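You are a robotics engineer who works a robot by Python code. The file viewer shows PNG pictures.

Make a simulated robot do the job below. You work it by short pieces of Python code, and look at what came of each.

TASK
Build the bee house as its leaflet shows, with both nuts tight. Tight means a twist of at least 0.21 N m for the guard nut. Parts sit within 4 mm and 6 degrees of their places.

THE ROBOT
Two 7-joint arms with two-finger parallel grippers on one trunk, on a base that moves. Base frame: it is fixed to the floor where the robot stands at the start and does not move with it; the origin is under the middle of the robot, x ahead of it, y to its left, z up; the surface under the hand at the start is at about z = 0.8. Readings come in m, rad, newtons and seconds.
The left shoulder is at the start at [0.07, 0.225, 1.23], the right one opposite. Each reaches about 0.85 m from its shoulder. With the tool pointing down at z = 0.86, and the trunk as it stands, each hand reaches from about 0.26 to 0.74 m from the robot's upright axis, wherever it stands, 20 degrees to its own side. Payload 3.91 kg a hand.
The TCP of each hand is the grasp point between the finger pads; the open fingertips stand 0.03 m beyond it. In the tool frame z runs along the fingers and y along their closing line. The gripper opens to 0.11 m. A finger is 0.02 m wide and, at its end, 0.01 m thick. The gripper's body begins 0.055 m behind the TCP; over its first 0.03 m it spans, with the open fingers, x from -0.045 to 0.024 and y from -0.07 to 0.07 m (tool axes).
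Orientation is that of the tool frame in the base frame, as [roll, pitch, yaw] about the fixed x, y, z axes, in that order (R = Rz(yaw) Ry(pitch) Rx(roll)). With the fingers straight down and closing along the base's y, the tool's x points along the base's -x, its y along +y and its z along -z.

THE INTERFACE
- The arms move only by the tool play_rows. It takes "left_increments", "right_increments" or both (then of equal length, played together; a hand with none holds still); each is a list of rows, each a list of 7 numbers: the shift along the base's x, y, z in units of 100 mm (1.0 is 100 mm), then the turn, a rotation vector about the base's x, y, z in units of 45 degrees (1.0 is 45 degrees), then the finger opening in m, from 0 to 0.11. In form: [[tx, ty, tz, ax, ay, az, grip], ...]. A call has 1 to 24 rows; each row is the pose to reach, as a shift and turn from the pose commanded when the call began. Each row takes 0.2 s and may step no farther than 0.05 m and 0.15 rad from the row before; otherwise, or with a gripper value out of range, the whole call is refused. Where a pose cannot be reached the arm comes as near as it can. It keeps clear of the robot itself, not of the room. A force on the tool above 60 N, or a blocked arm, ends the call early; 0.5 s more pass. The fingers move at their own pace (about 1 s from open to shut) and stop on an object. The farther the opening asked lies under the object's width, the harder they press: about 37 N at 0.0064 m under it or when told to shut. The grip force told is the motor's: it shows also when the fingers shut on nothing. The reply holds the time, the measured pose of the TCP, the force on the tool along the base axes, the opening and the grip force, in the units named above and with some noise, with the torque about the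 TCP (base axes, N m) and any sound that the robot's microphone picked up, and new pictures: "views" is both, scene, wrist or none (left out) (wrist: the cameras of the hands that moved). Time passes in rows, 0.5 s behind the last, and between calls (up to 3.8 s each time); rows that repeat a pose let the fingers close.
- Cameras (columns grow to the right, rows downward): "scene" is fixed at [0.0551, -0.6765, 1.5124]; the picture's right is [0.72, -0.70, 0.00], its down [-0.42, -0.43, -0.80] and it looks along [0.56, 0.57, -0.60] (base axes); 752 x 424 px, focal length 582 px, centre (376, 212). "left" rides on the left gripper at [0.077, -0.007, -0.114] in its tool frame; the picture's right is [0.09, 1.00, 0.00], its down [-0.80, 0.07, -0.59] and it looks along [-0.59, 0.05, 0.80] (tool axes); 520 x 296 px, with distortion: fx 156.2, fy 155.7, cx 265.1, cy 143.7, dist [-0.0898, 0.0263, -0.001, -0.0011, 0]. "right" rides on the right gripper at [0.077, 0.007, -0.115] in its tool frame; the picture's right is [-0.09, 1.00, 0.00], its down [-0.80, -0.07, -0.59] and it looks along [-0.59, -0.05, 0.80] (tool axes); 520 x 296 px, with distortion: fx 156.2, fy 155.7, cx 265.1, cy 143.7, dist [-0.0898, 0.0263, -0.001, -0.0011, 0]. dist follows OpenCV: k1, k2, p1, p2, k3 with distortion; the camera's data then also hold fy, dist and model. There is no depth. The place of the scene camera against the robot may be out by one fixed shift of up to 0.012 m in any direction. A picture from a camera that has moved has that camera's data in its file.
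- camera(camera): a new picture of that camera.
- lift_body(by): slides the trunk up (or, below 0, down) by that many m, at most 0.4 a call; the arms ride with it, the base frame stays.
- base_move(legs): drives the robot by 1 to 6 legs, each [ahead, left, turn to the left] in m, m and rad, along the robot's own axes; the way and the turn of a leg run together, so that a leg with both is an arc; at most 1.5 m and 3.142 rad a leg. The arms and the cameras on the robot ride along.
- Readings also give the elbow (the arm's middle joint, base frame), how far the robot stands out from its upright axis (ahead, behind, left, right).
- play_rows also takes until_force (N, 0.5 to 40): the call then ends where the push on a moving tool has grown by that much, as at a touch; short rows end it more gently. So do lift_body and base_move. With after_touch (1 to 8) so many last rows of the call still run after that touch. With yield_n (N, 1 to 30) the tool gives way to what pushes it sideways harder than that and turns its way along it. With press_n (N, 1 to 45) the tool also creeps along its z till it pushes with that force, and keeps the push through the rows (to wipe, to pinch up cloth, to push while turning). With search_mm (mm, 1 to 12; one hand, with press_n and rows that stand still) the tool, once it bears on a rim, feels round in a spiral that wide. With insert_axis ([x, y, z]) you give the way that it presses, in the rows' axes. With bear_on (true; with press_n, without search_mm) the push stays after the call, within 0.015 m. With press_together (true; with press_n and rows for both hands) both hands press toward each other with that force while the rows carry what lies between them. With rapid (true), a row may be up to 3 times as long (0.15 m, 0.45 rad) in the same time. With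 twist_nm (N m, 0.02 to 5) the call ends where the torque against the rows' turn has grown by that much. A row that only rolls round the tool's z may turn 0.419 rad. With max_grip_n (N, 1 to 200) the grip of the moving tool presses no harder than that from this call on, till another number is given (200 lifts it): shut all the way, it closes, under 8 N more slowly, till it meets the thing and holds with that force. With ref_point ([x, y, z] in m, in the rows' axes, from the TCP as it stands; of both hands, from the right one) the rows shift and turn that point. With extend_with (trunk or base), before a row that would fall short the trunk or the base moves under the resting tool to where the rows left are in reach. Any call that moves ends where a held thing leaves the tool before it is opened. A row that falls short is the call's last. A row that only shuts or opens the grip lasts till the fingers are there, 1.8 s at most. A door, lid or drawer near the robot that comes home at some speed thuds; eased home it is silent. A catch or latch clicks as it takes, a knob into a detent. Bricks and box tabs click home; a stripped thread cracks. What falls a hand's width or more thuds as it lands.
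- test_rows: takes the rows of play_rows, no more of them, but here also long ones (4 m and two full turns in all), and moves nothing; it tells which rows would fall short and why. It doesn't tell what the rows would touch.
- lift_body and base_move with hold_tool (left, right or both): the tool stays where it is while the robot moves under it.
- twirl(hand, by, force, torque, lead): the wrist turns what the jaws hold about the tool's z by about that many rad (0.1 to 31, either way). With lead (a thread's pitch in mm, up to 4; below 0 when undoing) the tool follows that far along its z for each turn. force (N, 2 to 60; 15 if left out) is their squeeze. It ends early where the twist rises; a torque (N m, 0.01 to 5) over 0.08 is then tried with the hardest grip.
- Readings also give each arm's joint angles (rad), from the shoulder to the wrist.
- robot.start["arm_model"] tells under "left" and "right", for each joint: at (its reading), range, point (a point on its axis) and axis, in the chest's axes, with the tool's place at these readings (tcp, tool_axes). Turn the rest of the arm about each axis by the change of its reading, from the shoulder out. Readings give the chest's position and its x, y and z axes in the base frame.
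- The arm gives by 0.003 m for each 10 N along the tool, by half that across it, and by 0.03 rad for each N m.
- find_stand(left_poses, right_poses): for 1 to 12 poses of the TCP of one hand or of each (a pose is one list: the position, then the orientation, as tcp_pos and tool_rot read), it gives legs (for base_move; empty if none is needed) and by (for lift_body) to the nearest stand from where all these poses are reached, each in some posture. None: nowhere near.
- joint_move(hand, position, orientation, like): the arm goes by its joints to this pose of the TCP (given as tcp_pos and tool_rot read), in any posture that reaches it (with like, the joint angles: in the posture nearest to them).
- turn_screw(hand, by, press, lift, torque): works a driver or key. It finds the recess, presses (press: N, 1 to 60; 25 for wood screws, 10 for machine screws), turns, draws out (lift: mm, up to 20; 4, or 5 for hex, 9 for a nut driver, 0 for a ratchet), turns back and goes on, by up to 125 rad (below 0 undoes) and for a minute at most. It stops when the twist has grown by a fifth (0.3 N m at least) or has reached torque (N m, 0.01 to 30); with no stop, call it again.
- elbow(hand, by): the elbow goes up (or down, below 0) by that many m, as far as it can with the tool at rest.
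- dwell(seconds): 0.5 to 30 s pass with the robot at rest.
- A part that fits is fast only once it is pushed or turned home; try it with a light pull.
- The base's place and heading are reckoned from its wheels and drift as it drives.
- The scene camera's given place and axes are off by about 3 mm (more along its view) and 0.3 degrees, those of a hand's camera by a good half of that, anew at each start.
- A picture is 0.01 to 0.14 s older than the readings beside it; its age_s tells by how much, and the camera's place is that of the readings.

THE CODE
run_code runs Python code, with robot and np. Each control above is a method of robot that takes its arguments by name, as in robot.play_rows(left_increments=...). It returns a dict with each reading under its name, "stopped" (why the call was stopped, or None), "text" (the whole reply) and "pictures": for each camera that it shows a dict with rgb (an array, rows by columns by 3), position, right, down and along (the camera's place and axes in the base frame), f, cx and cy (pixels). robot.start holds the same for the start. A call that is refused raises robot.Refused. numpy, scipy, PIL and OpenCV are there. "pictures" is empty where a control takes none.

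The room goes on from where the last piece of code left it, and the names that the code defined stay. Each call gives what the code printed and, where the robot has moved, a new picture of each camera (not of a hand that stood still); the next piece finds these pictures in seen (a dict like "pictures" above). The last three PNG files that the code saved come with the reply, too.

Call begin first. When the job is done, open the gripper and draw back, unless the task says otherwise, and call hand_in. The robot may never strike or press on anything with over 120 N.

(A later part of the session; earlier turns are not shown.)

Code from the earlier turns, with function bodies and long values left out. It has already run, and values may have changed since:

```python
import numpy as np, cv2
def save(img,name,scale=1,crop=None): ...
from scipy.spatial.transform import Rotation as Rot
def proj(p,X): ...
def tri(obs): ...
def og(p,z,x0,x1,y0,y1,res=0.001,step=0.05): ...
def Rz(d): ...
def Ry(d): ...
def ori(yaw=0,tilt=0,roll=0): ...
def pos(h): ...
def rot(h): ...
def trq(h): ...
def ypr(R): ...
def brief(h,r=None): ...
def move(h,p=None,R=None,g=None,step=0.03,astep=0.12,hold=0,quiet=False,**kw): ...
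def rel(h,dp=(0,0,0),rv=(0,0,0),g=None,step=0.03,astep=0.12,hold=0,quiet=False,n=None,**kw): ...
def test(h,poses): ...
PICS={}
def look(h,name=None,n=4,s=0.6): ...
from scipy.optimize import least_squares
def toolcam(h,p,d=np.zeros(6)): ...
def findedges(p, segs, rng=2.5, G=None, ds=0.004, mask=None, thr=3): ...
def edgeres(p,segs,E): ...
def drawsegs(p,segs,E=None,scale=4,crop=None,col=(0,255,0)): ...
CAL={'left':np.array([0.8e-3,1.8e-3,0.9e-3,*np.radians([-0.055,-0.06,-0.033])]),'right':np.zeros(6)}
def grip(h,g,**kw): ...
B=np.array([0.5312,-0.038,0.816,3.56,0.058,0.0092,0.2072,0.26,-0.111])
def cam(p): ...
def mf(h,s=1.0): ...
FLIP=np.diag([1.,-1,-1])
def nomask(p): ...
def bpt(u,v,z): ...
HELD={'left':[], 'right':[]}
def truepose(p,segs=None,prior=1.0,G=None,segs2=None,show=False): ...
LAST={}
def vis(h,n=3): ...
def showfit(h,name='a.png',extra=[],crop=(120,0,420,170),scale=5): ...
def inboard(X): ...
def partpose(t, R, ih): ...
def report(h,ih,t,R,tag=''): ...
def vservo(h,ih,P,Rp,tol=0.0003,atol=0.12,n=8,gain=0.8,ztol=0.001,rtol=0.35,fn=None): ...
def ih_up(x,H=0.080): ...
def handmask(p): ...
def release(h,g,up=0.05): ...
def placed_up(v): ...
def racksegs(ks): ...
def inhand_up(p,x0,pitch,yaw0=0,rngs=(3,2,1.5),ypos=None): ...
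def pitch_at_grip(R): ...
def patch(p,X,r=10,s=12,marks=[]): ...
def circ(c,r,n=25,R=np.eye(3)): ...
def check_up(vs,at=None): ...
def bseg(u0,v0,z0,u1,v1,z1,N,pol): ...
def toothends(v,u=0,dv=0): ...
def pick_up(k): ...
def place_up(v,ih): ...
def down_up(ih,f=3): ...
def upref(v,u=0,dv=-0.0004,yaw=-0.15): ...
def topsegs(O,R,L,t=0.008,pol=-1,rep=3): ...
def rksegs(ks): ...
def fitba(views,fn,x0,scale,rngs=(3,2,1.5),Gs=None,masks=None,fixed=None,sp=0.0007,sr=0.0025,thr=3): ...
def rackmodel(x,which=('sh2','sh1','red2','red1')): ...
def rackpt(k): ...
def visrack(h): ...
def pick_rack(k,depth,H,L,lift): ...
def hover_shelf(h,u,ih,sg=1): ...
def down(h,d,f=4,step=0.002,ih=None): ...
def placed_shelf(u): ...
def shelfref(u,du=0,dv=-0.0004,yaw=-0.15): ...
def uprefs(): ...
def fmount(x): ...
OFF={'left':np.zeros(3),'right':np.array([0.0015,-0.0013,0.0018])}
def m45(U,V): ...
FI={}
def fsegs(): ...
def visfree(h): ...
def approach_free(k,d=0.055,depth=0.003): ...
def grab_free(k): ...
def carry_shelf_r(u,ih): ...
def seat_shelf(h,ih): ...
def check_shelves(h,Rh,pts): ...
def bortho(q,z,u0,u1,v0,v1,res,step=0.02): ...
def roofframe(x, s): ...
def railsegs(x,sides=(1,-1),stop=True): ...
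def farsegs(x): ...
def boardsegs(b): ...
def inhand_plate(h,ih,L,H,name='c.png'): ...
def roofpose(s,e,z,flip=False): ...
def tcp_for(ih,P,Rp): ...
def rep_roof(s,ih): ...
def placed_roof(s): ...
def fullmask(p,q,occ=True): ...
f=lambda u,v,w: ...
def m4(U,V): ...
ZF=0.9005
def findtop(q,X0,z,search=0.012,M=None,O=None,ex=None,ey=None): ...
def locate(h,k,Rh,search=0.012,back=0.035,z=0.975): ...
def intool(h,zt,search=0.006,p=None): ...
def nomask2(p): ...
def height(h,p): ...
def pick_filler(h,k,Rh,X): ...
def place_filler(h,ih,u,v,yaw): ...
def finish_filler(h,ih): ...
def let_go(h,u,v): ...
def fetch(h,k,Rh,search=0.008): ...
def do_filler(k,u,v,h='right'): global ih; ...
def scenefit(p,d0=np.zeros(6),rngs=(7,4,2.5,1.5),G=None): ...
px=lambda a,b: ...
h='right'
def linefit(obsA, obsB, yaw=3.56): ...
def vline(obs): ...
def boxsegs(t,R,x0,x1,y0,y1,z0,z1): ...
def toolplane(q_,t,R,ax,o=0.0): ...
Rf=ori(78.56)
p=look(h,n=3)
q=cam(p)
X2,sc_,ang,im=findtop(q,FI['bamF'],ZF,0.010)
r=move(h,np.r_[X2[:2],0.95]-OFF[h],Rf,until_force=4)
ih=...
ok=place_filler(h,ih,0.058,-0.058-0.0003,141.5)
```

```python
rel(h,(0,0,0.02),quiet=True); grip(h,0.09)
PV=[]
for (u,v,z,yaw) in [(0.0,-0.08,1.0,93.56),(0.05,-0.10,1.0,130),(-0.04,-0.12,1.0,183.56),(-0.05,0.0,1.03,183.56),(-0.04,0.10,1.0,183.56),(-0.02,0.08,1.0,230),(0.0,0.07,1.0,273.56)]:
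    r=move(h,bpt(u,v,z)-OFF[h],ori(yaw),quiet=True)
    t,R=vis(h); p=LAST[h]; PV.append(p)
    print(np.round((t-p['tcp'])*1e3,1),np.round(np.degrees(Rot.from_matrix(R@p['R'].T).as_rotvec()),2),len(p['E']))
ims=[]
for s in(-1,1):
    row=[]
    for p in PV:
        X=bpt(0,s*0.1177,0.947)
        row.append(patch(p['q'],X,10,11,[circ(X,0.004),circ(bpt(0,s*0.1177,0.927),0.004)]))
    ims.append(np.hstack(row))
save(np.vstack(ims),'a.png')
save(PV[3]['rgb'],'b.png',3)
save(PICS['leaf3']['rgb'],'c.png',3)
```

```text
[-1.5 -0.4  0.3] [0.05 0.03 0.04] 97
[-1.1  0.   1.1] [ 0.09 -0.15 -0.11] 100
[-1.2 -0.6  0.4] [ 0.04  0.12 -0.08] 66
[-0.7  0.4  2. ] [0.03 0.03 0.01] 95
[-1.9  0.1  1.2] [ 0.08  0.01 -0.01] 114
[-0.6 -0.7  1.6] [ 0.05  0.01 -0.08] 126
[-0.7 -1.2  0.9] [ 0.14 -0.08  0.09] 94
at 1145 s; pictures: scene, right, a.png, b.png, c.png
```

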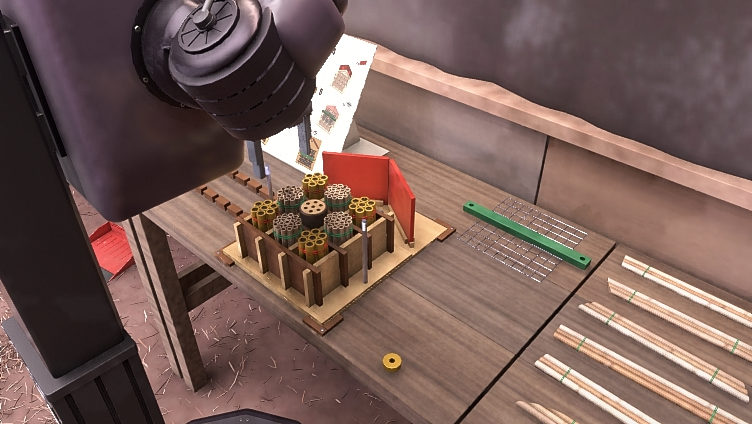

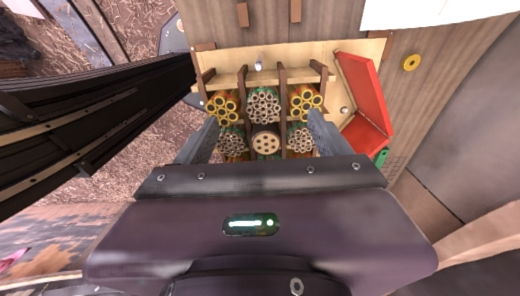

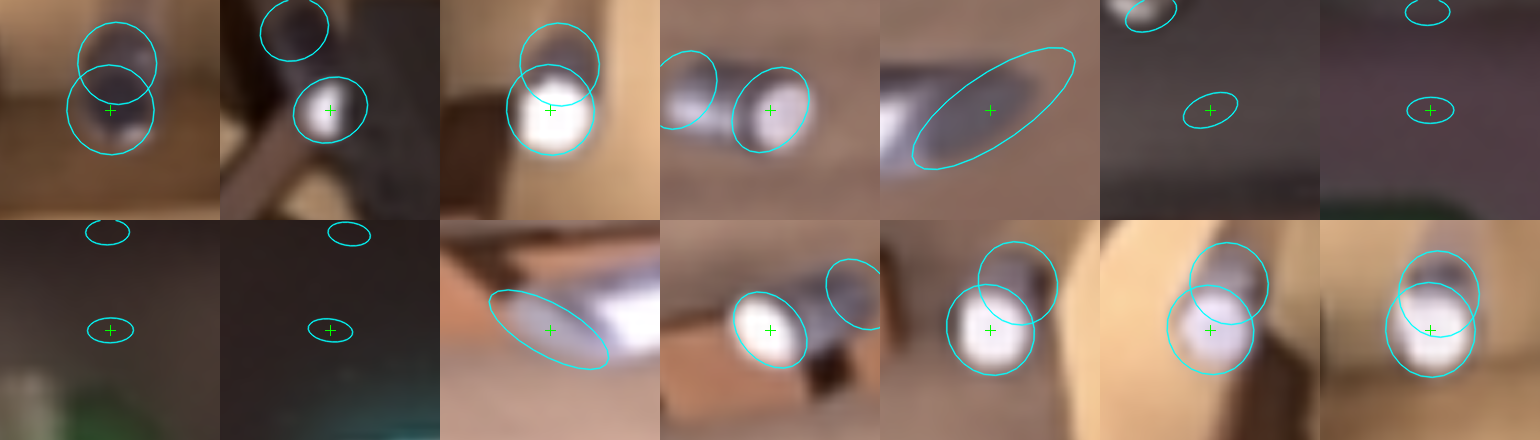

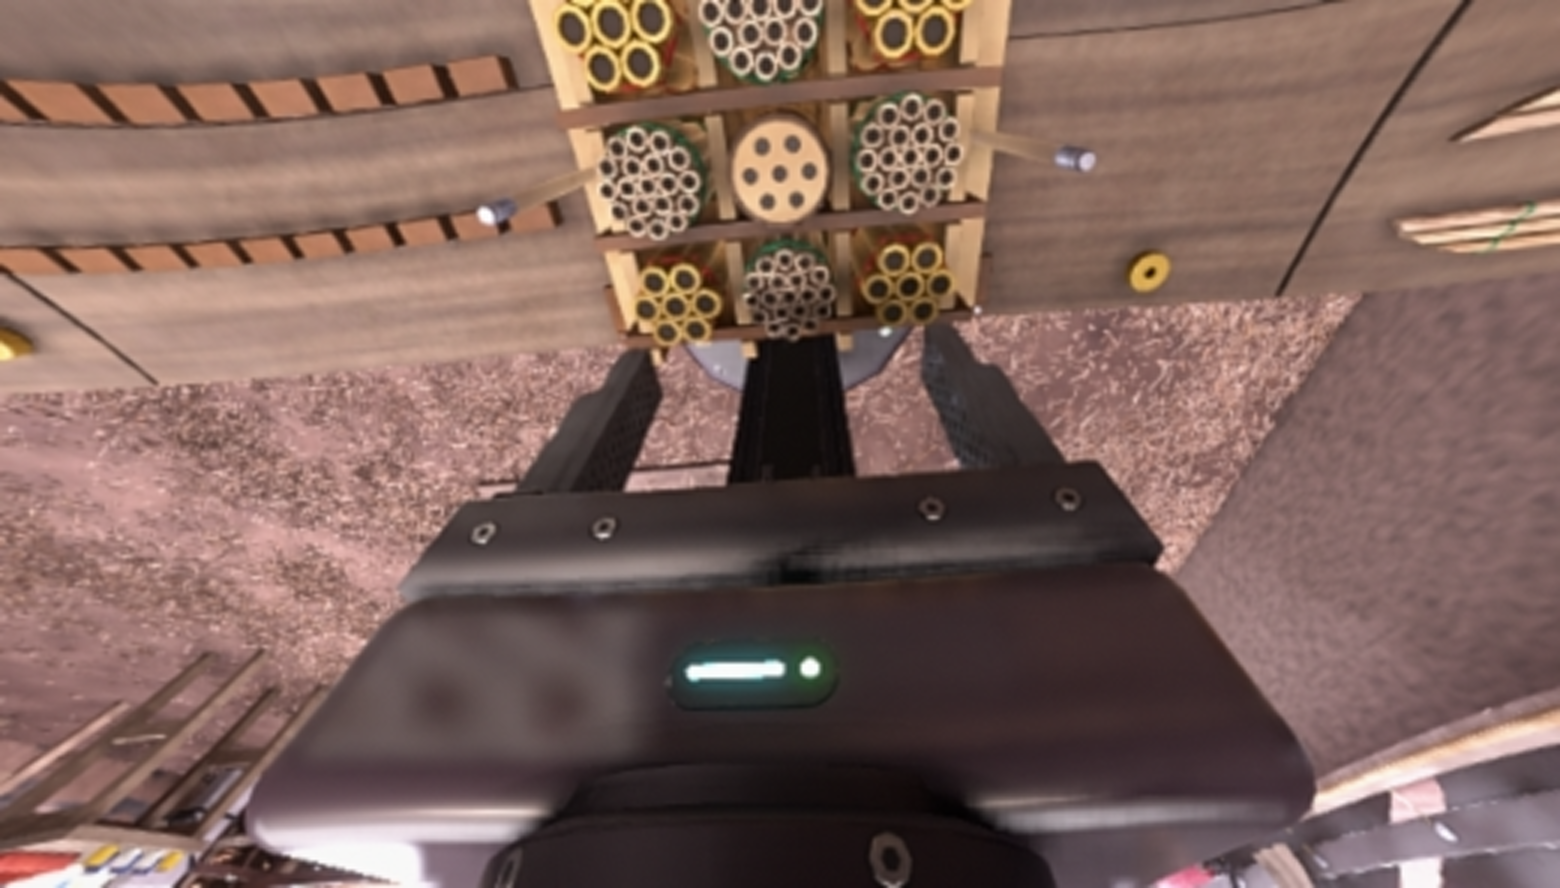

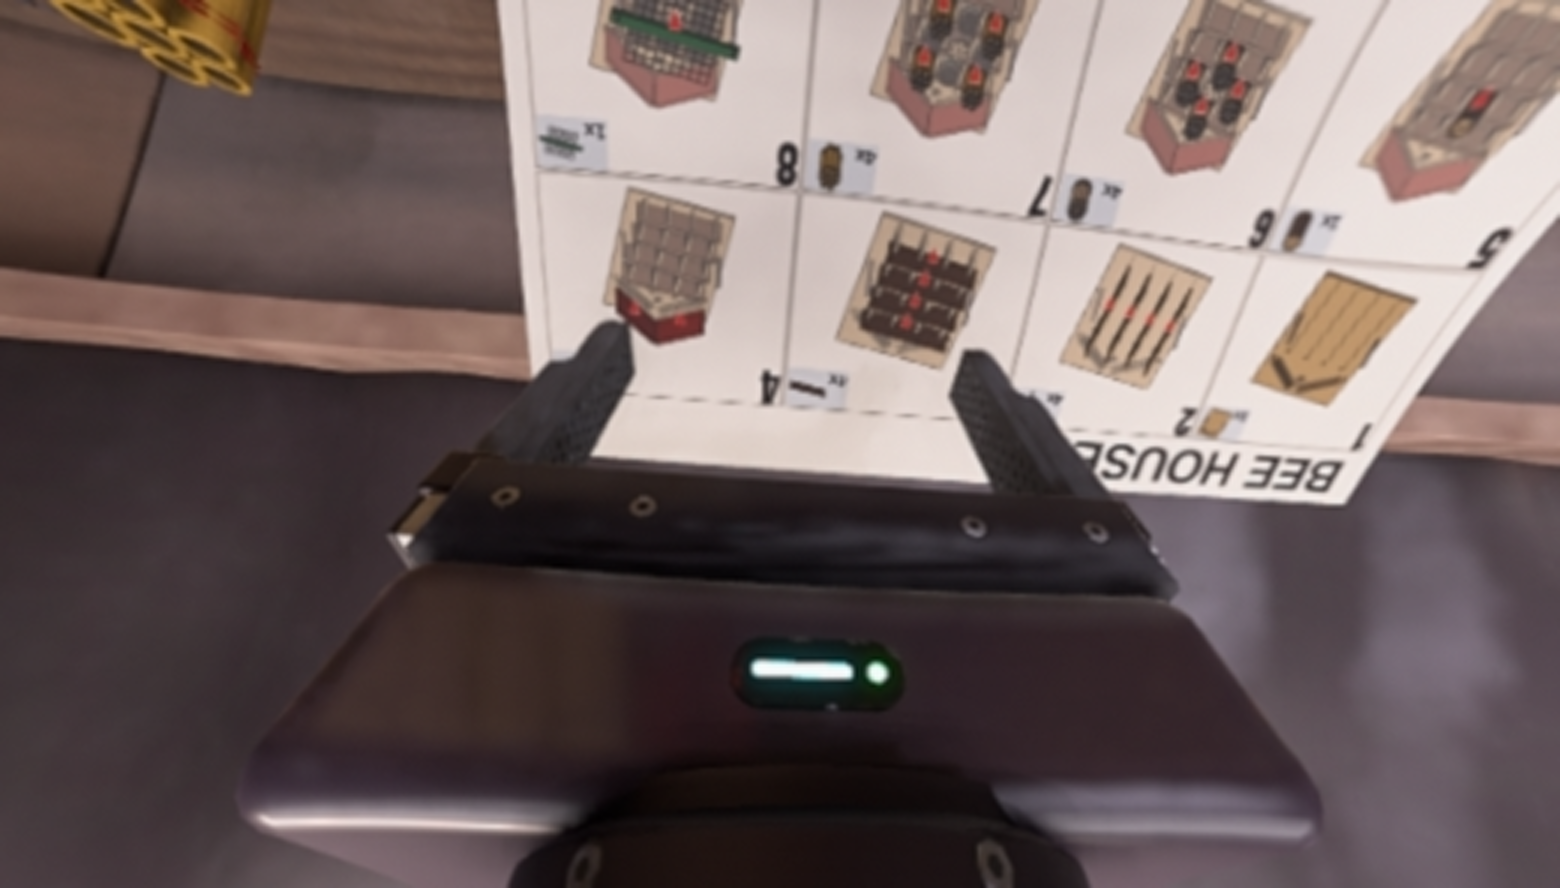

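```python
def obs(i,s,dx,dy): 
    q=PV[i]['q']; return (q,proj(q,bpt(0,s*0.1177,0.947))[0]+np.array([dx,dy])/11)
X,e=tri([obs(1,-1,-3,2),obs(2,-1,6,3),obs(3,-1,9,8),obs(0,-1,6,3),obs(4,-1,-5,5)]); print(inboard(X)*1e3,e)
X,e=tri([obs(2,1,-3,2),obs(3,1,0,0),obs(4,1,2,0),obs(5,1,-1,-2),obs(6,1,2,2)]); print(inboard(X)*1e3,e)
# filler tops by two-view agreement
for u in(0.058,0,-0.058):
    for v in(0.058,0,-0.058):
        ob=[]
        for p in PV+[LAST[h]]:
            q=p['q']; M=handmask(p); X0=bpt(u,v,0.915); uv=proj(q,circ(X0,0.02))
            if (uv<1).any() or (uv[:,0]>518).any() or (uv[:,1]>294).any() or M[uv[:,1].astype(int),uv[:,0].astype(int)].mean()<0.85: continue
            X,s_,a,im=findtop(q,X0,0.915,0.005,M=M)
            if s_>0.7: ob.append((q,proj(q,X)[0]))
        if len(ob)>1:
            X,e=tri(ob); print(u,v,len(ob),np.round(inboard(X)*1e3,1),np.round(np.abs(e).max(),1))
        else: print(u,v,len(ob))
```

```text
[  -0.3235 -117.8355  947.3123] [array([ 0.6, -0. ]), array([-0.4,  0.1]), array([-0.6, -0.4]), array([-0.2, -0.4]), array([ 0.8, -0. ])]
[  0.0518 117.6351 947.2433] [array([-0. , -0.2]), array([-0.1, -0. ]), array([-0.2, -0. ]), array([0.2, 0.2]), array([-0.1, -0.1])]
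0.058 0.058 1
0.058 0 1
0.058 -0.058 2 [ 58.7 -57.5 915.2] 0.0
0 0.058 6 [ -0.5  59.1 914.7] 0.3
0 0 5 [ -1.1  -0.2 914.7] 0.3
0 -0.058 5 [  1.  -57.2 914.3] 0.3
-0.058 0.058 3 [-58.   59.5 914.8] 0.2
-0.058 0 1
-0.058 -0.058 2 [-58.3 -60.1 912.9] 0.0
at 1145 s; pictures: none, as the robot has not moved
```

```python
ZP=0.9473
Rq=ori(93.56)
move(h,(0.58,-0.12,1.03),ori(183.56),g=0.045,quiet=True)
move(h,(0.68,-0.27,1.0),Rq,quiet=True)
move(h,bpt(0.22,-0.277,0.865)-OFF[h],Rq,quiet=True)
GV=[look(h)]
r=move(h,bpt(0.294,-0.277,0.865)-OFF[h],Rq,until_force=4)
GV.append(look(h))
def qq(p):
    q=cam(p); q['position']=q['position']+OFF[p['cam']]; return q
save(np.hstack([bortho(qq(p),0.8208,0.25,0.34,-0.39,-0.20,0.00025,0.01) for p in GV]),'a.png')
save(GV[1]['rgb'],'b.png',3)
```

```text
right t 1157.1 p [ 0.8408 -0.2953  0.8609] ytr [93.88 -0.29  0.15] F [ 0.1 -0.1  0. ] T [ 0.01  0.   -0.03] w 0.0452 gf 0.1 stop None
  >> right joints allow a turn about the tool's z of: [2.967, -3.84]
at 1158 s; pictures: scene, right, a.png, b.png
```

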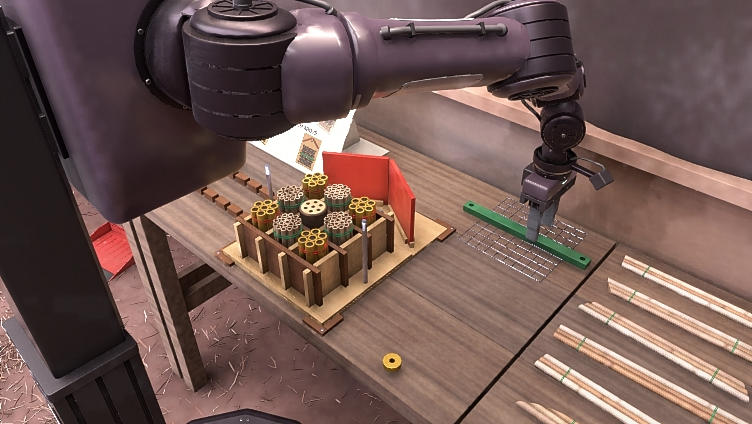

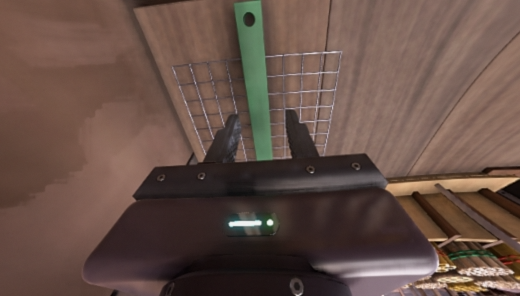

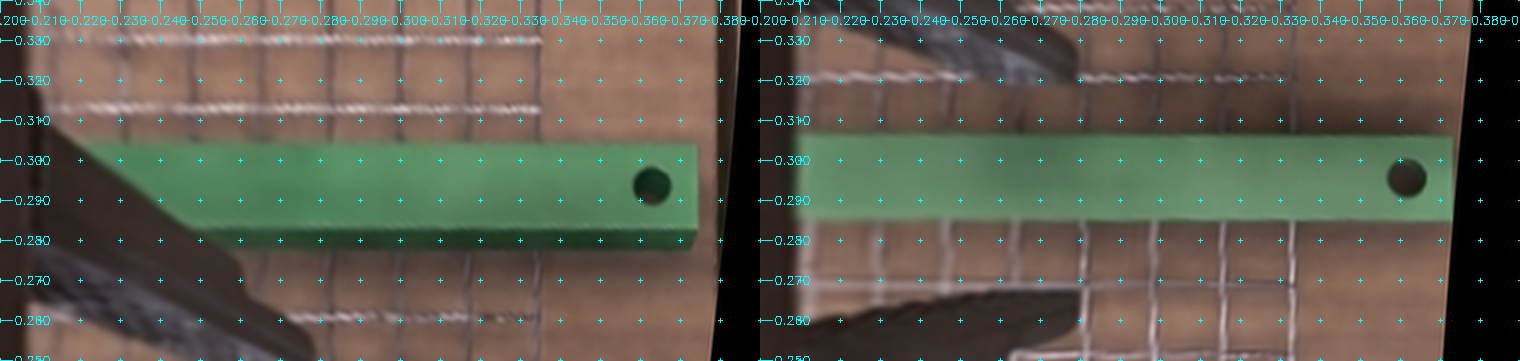

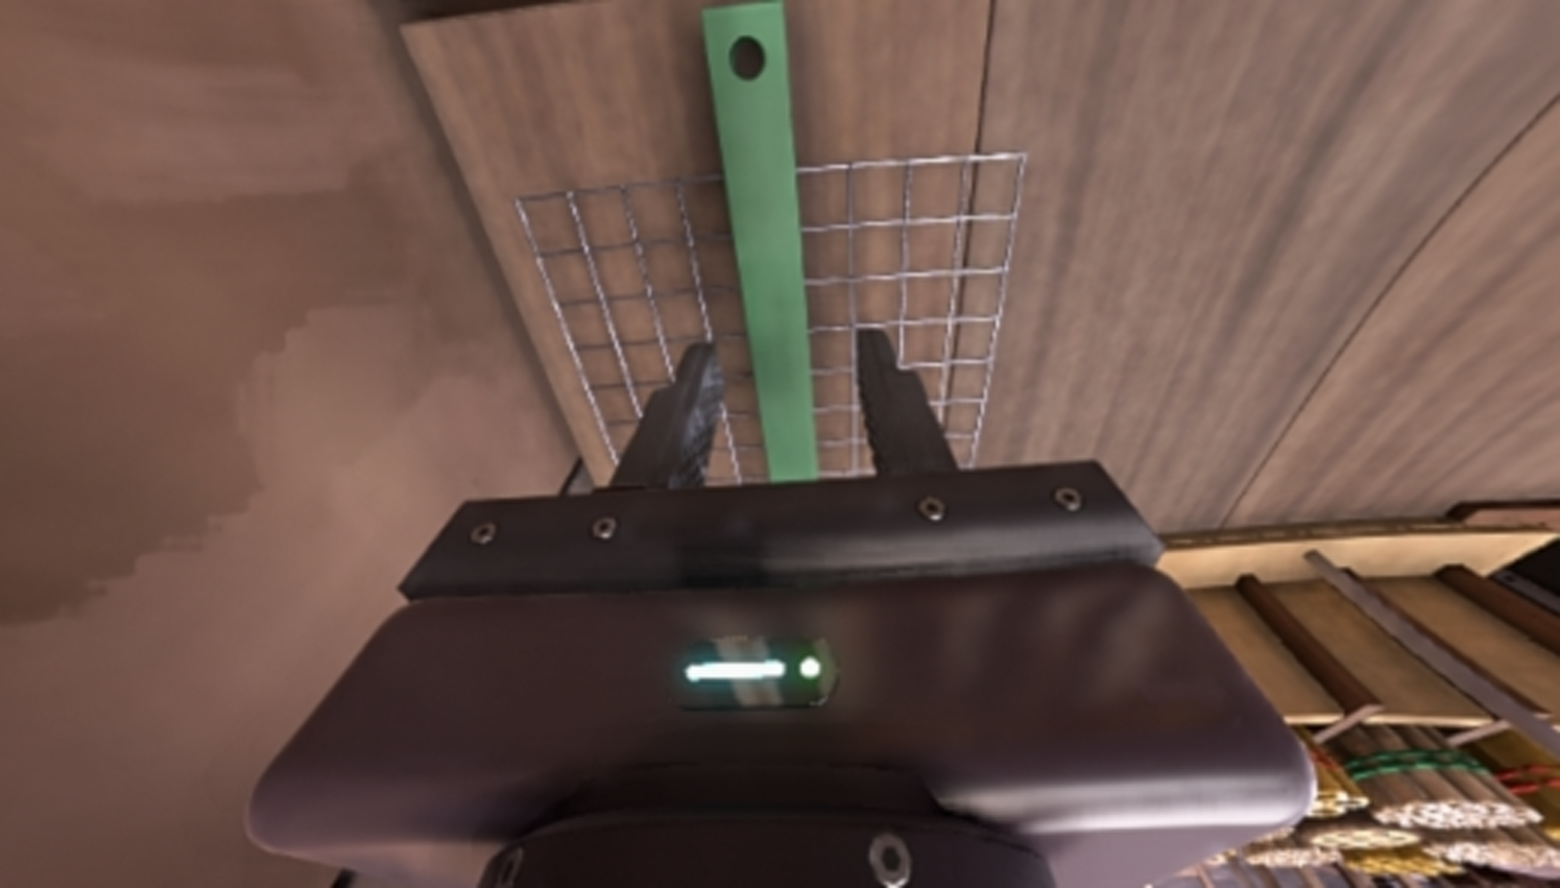

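```python
def green(p):
    a=p['rgb'].astype(float); return 1.5*(a[:,:,1]-0.7*a[:,:,0]-0.3*a[:,:,2])
def ringsegs(C,R,r,pol,n=12):
    S=[]
    for a in np.arange(n)*2*np.pi/n:
        N=R@np.array([np.cos(a),np.sin(a),0]); T=R@np.array([-np.sin(a),np.cos(a),0])
        S.append((C+r*N-0.0004*T,C+r*N+0.0004*T,N,pol))
    return S
def barsegs(x,z,pitch=0,xmin=0.012):
    # in the tool frame: x=[hole x, hole y, yaw deg, width, hole r]
    R=Rz(x[2])@Ry(pitch); C=np.array([x[0],x[1],z]); f=lambda a,b:C+R@np.array([a,b,0]); S=[]
    for s in(1,-1): S.append((f(xmin-x[0],s*x[3]/2),f(0.008,s*x[3]/2),R[:,1]*s,-1))
    return S+ringsegs(C,R,x[4],1)
def barfit(h,p,z,x0,pitch=0,xmin=0.012,name='a.png',rngs=(3,2,1.5)):
    tc=toolcam(h,p,CAL[h]); G=green(p); x=np.array(x0,float); M=handmask(p)
    for rg in rngs:
        E=findedges(tc,barsegs(x,z,pitch,xmin),rg,G=G,mask=M,ds=0.002)
        x=least_squares(lambda x:edgeres(tc,barsegs(x,z,pitch,xmin),E),x,loss='soft_l1',f_scale=0.3,x_scale=[1e-3,1e-3,.3,1e-3,1e-3]).x
    r=edgeres(tc,barsegs(x,z,pitch,xmin),E)
    print('bar hole',np.round(x[:2]*1e3,2),'yaw',round(x[2],3),'w',round(x[3]*1e3,2),'d',round(x[4]*2e3,2),'y at TCP',round((x[1]-x[0]*np.tan(np.radians(x[2])))*1e3,2),len(E),round(np.median(np.abs(r)),2))
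    if name: save(drawsegs(tc,barsegs(x,z,pitch,xmin),E,6,(190,0,340,170)),name)
    return x
p=GV[1]; z=height(h,p)-0.817; print(z)
xb=barfit(h,p,z,[0.0845,-0.001,0,0.022,0.005],xmin=-0.05)
```

```text
0.045557381323006796
bar hole [85.74 -2.68] yaw 0.523 w 22.04 d 8.63 y at TCP -3.46 166 0.09
at 1158 s; pictures: a.png
```

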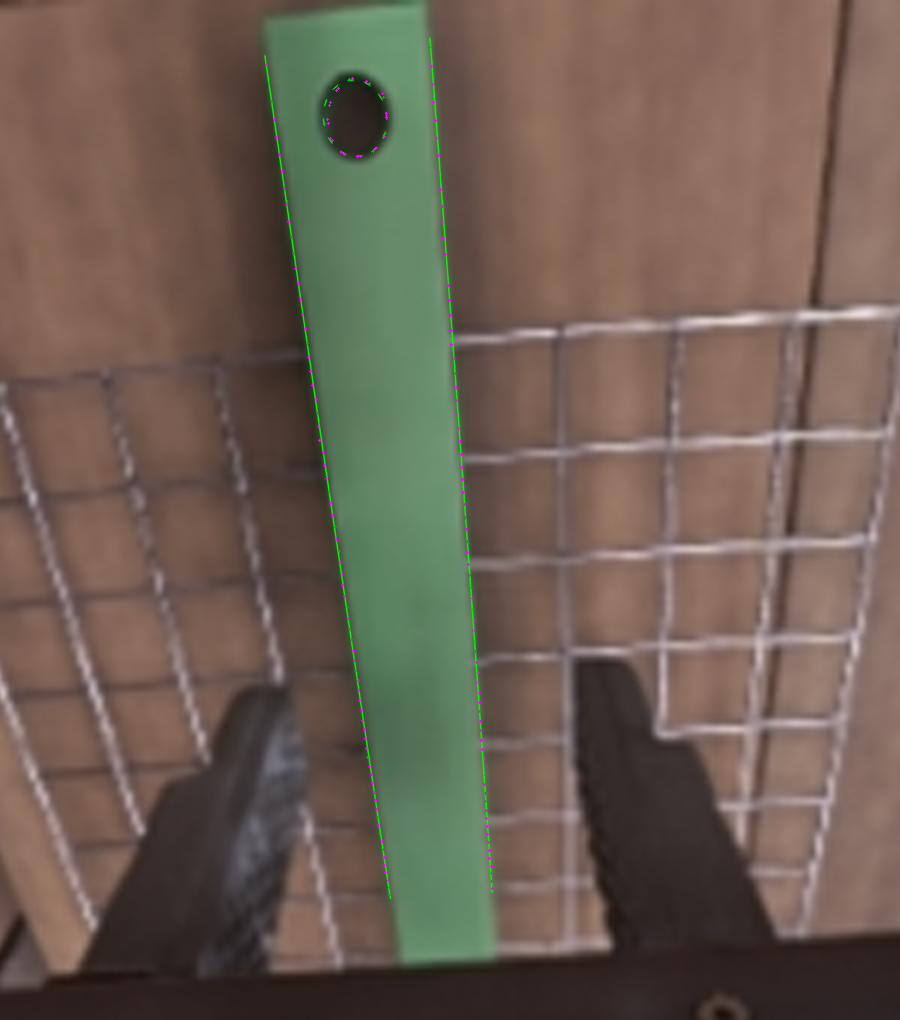

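```python
def barfit(h,p,z,x0,pitch=0,xmin=0.012,name='a.png',rngs=(3,2,1.5)):
    tc=toolcam(h,p,CAL[h]); G=green(p); G2=p['rgb'][:,:,1].astype(float); x=np.array(x0,float); M=handmask(p)
    for rg in rngs:
        S=barsegs(x,z,pitch,xmin)
        E=findedges(tc,S[:2],rg,G=G,mask=M,ds=0.002)+[(k+2,t,uv) for k,t,uv in findedges(tc,S[2:],rg,G=G2,mask=M)]
        x=least_squares(lambda x:edgeres(tc,barsegs(x,z,pitch,xmin),E),x,loss='soft_l1',f_scale=0.3,x_scale=[1e-3,1e-3,.3,1e-3,1e-3]).x
    r=edgeres(tc,barsegs(x,z,pitch,xmin),E)
    print('bar hole',np.round(x[:2]*1e3,2),'yaw',round(x[2],3),'w',round(x[3]*1e3,2),'d',round(x[4]*2e3,2),'y at TCP',round((x[1]-x[0]*np.tan(np.radians(x[2])))*1e3,2),len(E),round(np.median(np.abs(r)),2))
    if name: save(drawsegs(tc,barsegs(x,z,pitch,xmin),E,6,(190,0,340,170)),name)
    return x
R=rot(h)
rel(h,R@np.array([0,-0.0034,0.008]),R@np.array([0,0,0.5]),until_force=3)
p=look(h); z=height(h,p)-0.817; print(z); xb=barfit(h,p,z,[0.0857,0,0,0.022,0.005],xmin=-0.04)
s=down(h,0.024,f=2.5,step=0.001); brief(h)
p=look(h); z=height(h,p)-0.817; print(z); xb=barfit(h,p,z,xb,xmin=-0.03)
```

```text
right t 1158.9 p [ 0.8461 -0.2954  0.8544] ytr [93.37 -0.29  0.15] F [-0.5  0.   0.2] T [ 0.01  0.01 -0.01] w 0.0452 gf 0.1 stop None
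  >> right joints allow a turn about the tool's z of: [2.967, -3.84]
0.038443501168404004
bar hole [85.88  0.12] yaw 0.027 w 22.03 d 9.73 y at TCP 0.08 156 0.1
stopped [-0.11 -0.17  0.02] [ 0.02 -0.02  0.02]
right t 1165.8 p [ 0.8453 -0.2957  0.8333] ytr [93.37 -0.29  0.15] F [ 0.3  0.4 -0.1] T [ 0.02 -0.02  0.02] w 0.0452 gf 0.1 stop None
0.01689636747163359
bar hole [85.41  0.29] yaw 0.025 w 22.09 d 9.85 y at TCP 0.25 146 0.1
at 1166 s; pictures: scene, right, a.png
```

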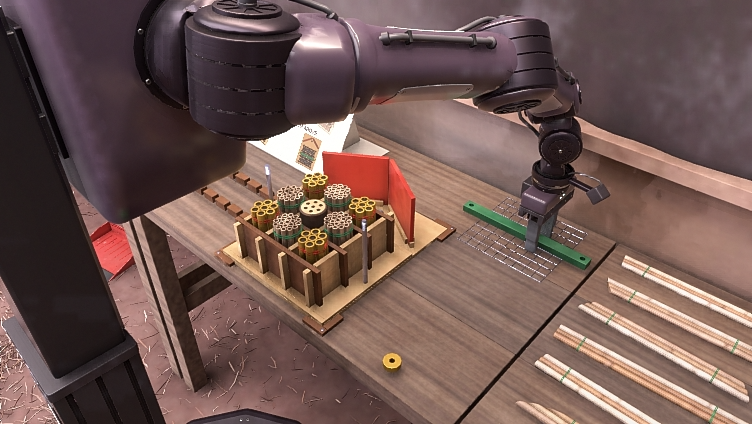

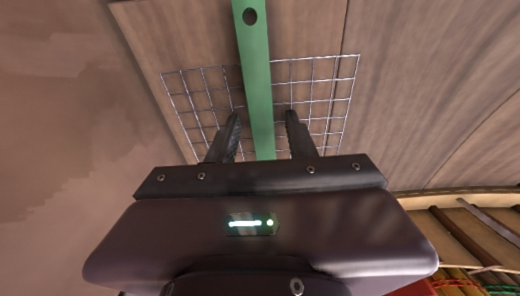

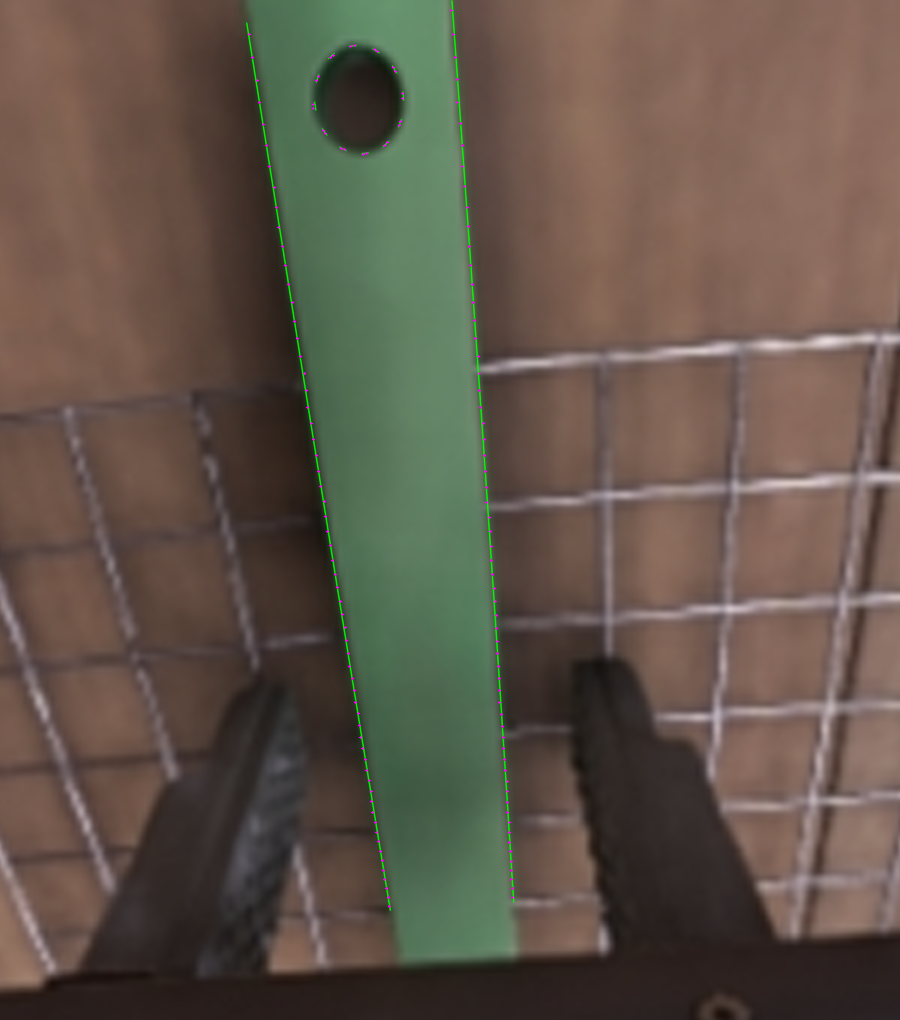

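```python
rel(h,(0,0,0.0012),quiet=True)
grip(h,0.03); grip(h,0.0,max_grip_n=200); rel(h,hold=1,quiet=True); brief(h)
p=look(h); ZB=height(h,p)-0.817; print(ZB); PG=pitch_at_grip(p['R']); print('pitch',PG); xb=barfit(h,p,ZB,xb)
r=rel(h,(0,0,0.025),until_force=6); print(mf(h),trq(h))
if not r['stopped']:
    r=rel(h,Rz(B[3])@np.array([-0.05,-0.02,0]),until_force=4)
p=look(h); xb=barfit(h,p,ZB,xb)
```

```text
right t 1168.9 p [ 0.8467 -0.2967  0.8329] ytr [93.37 -0.17  0.15] F [-0.2  0.   1.9] T [ 0.06  0.   -0.01] w 0.021 gf 36.8 stop None
0.017171814528011975
pitch -0.17188791623807861
bar hole [84.96  0.39] yaw 0.088 w 21.91 d 9.73 y at TCP 0.26 96 0.05
right t 1170.9 p [ 0.846  -0.2955  0.8588] ytr [93.37 -0.29  0.15] F [ 0.3 -0.7 -1.5] T [-0.03 -0.02 -0.01] w 0.021 gf 37.4 stop None
  >> right joints allow a turn about the tool's z of: [2.967, -3.84]
[-0.06  0.28 -0.5 ] [ 0.   -0.04 -0.01]
right t 1174.5 p [ 0.7948 -0.3192  0.8598] ytr [93.48 -0.17  0.15] F [-0.1 -0.1 -0.8] T [-0.02 -0.03  0.  ] w 0.021 gf 36.5 stop None
  >> right joints allow a turn about the tool's z of: [2.793, -3.84]
bar hole [84.96  0.44] yaw 0.165 w 21.87 d 9.86 y at TCP 0.19 96 0.1
at 1175 s; pictures: scene, right, a.png
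```

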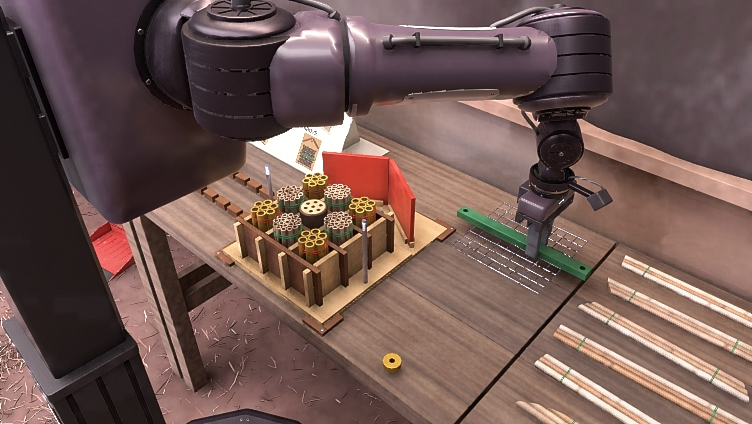

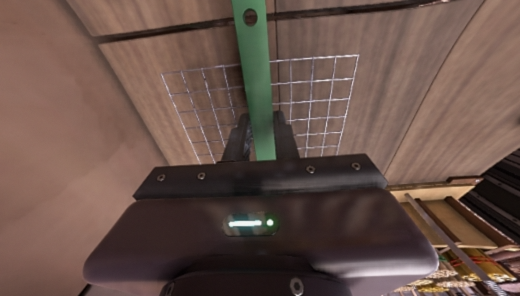

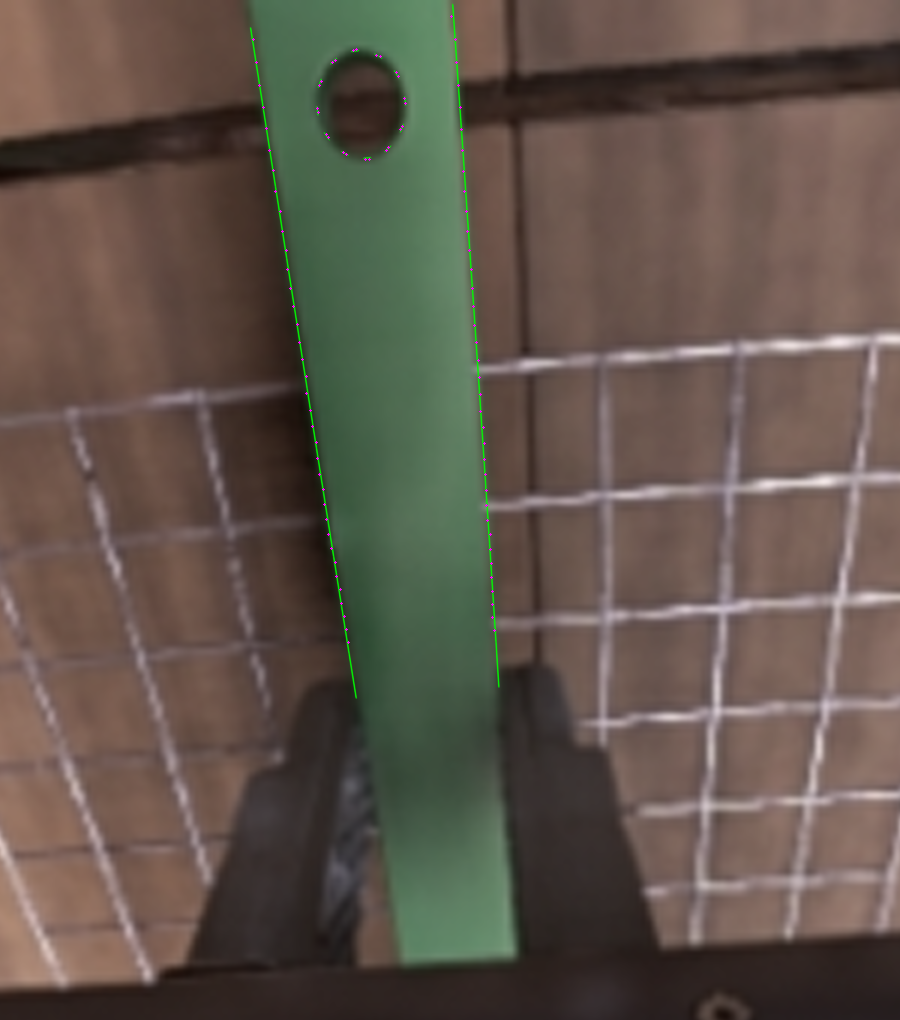

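```python
tc=toolcam(h,p,CAL[h])
save(og(tc,ZB+0.015,-0.04,0.10,-0.10,0.10,0.00025,0.01),'b.png')
Rb=Rz(0.1)@Ry(PG)@FLIP
ihg=(np.array([0.08496-0.1177,0.0002,ZB+0.014]),Rb)
RPg=Rz(B[3]+90-180)
t,R=tcp_for(ihg,bpt(0,0,0.972),RPg); print(t,ypr(R))
P=pos(h); test(h,[((P[0],P[1],1.01),Rq),((0.65,-0.2,1.01),Rq),(t,R),(t-[0,0,0.06],R)])
r=rel(h,(-0.01,0,0.06),until_force=4)
if not r['stopped']:
    move(h,(P[0]-0.03,P[1],1.012),None,quiet=True); move(h,np.r_[t[:2],1.012]-OFF[h],R)
p=look(h); xb=barfit(h,p,ZB,xb)
```

```text
[ 0.5335 -0.0706  1.0033] [93.66   -0.1719  0.0003]
every row is in reach
right t 1177.9 p [ 0.7857 -0.3199  0.9202] ytr [93.37 -0.29  0.15] F [-0.1 -0.8 -1.4] T [-0.02  0.01 -0.02] w 0.021 gf 36.8 stop None
  >> right joints allow a turn about the tool's z of: [2.618, -3.84]
right t 1182.8 p [ 0.5332 -0.0678  1.0085] ytr [93.37  0.23  0.09] F [-0.1 -0.3 -0.3] T [-0.02  0.02  0.  ] w 0.021 gf 37.2 stop None
  >> right joints allow a turn about the tool's z of: [1.222, -5.061]
bar hole [84.79  0.43] yaw 0.077 w 21.4 d 10.61 y at TCP 0.32 90 0.1
at 1183 s; pictures: scene, right, b.png, a.png
```

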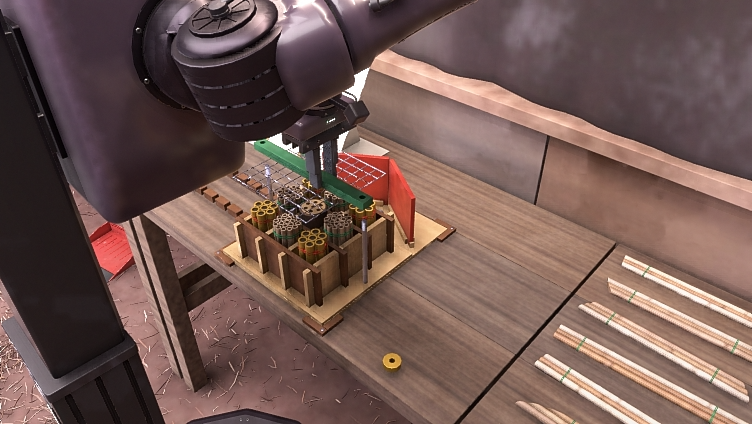

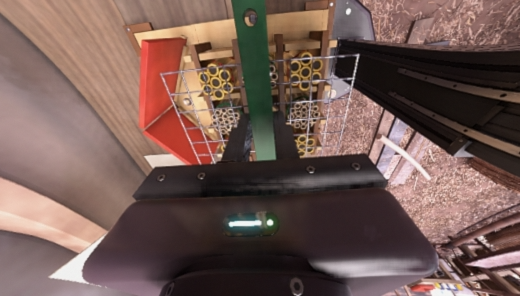

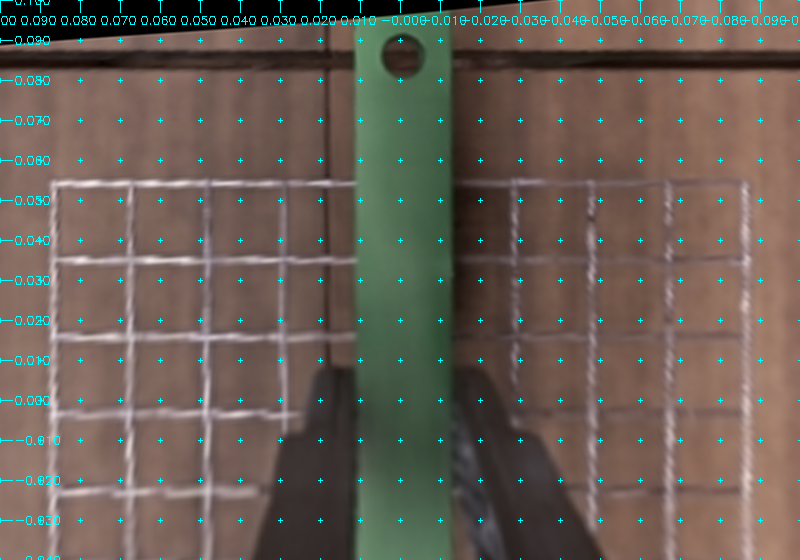

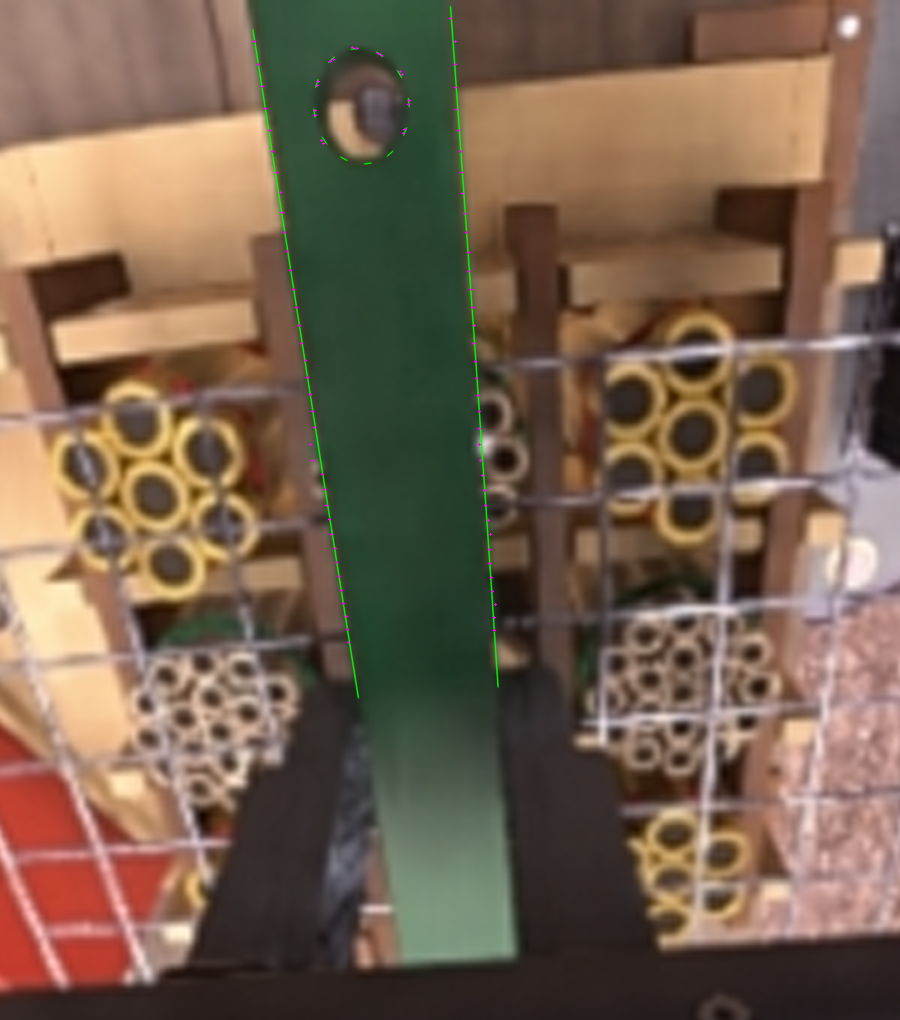

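```python
I3=np.eye(3); xc=0.08496-0.1177
HELD[h]=[(np.array([xc,0,ZB+0.007]),I3,(0.13,0.0125,0.008))]
for k in np.arange(-4.5,5):
    HELD[h].append((np.array([xc+0.0193*k,0,ZB+0.015]),I3,(0.0012,0.087,0.001)))
    HELD[h].append((np.array([xc+0.02,0.0193*k,ZB+0.015]),I3,(0.067,0.0012,0.001)))
t,R=vis(h); report(h,ihg,t,R); showfit(h,crop=(100,0,420,170))
RL=ori(93.56)
test('left',[((0.55,0.28,1.04),ori(140)),(bpt(0,0.19,1.04),RL),(bpt(0,0.19,1.0),RL)])
```

```text
 part uvz [ -1.04   1.76 978.19] rot [-90.25   0.33  -0.15]
left hand would fall short: row 1, 2 (row 1: joint 3, 5 at its end (1 is at the shoulder); short by 0.077 m and 0.75 rad; another posture of the arm reaches the last pose; with extend_with the robot looks for a place from which the rows are in reach)
at 1184 s; pictures: scene, a.png
```

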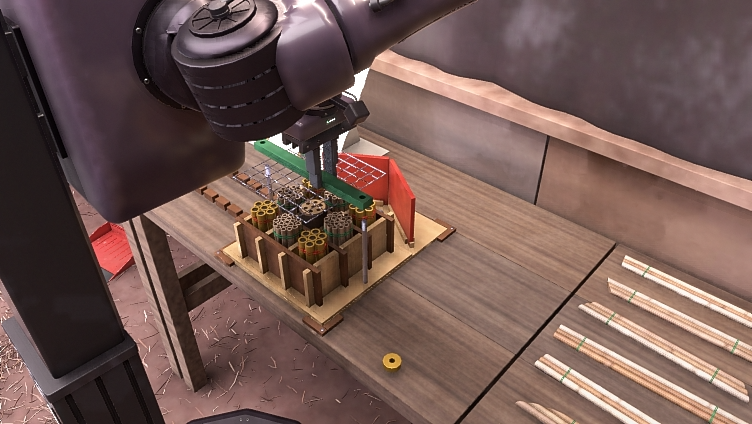

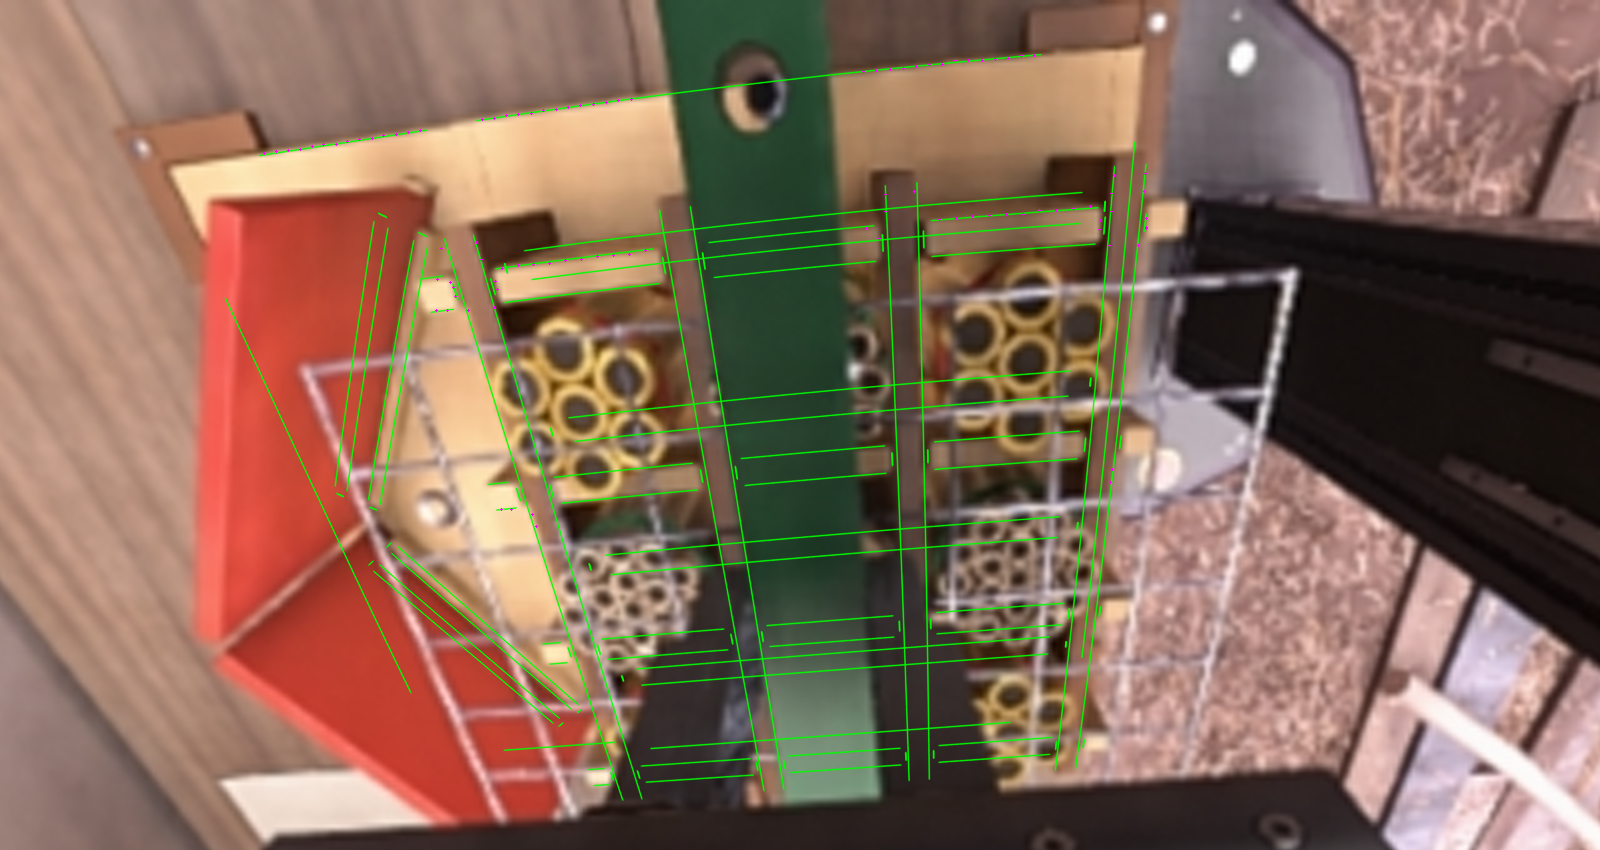

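```python
print(pos('left'),ypr(rot('left')))
for P,R in [(bpt(0,0.21,1.02),ori(183.56)),(bpt(-0.04,0.19,1.02),ori(183.56)),(bpt(-0.03,0.2,1.0),ori(140)),(bpt(0,0.21,1.0),ori(120)),(bpt(0,0.21,1.0),ori(93.56)),(bpt(0,0.19,1.0),ori(230)),(bpt(0,0.17,1.0),ori(273.56)),(bpt(0.02,0.17,1.0),ori(273.56)),(bpt(0.03,0.2,1.02),ori(183.56))]:
    print(np.round(P,3),np.round(ypr(R))); test('left',[(P,R)])
```

```text
[0.5978 0.3516 1.0288] [-171.8067    0.1719    0.3777]
[0.518 0.172 1.02 ] [-176.   -0.    0.]
left hand would fall short: row 1 (row 1: joint 4, 5 at its end (1 is at the shoulder); short by 0.02 m and 0.017 rad; the last pose is in reach with the trunk moved by 0.05 m; with extend_with the robot looks for a place from which the rows are in reach)
[0.479 0.149 1.02 ] [-176.   -0.    0.]
left hand would fall short: row 1 (row 1: joint 4, 5 at its end (1 is at the shoulder); short by 0.091 m and 0.035 rad; the last pose is in reach with the trunk moved by 0.1 m; with extend_with the robot looks for a place from which the rows are in reach)
[0.489 0.16  1.   ] [140.  -0.   0.]
left hand would fall short: row 1 (row 1: joint 4, 5 at its end (1 is at the shoulder); short by 0.063 m and 0.227 rad; the last pose is in reach with the trunk moved by 0.05 m; with extend_with the robot looks for a place from which the rows are in reach)
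[0.518 0.172 1.   ] [120.  -0.   0.]
every row is in reach
[0.518 0.172 1.   ] [94. -0.  0.]
every row is in reach
[0.519 0.152 1.   ] [-130.   -0.    0.]
every row is in reach
[0.521 0.132 1.   ] [-86.  -0.   0.]
every row is in reach
[0.541 0.133 1.   ] [-86.  -0.   0.]
every row is in reach
[0.549 0.163 1.02 ] [-176.   -0.    0.]
every row is in reach
at 1184 s; pictures: scene
```

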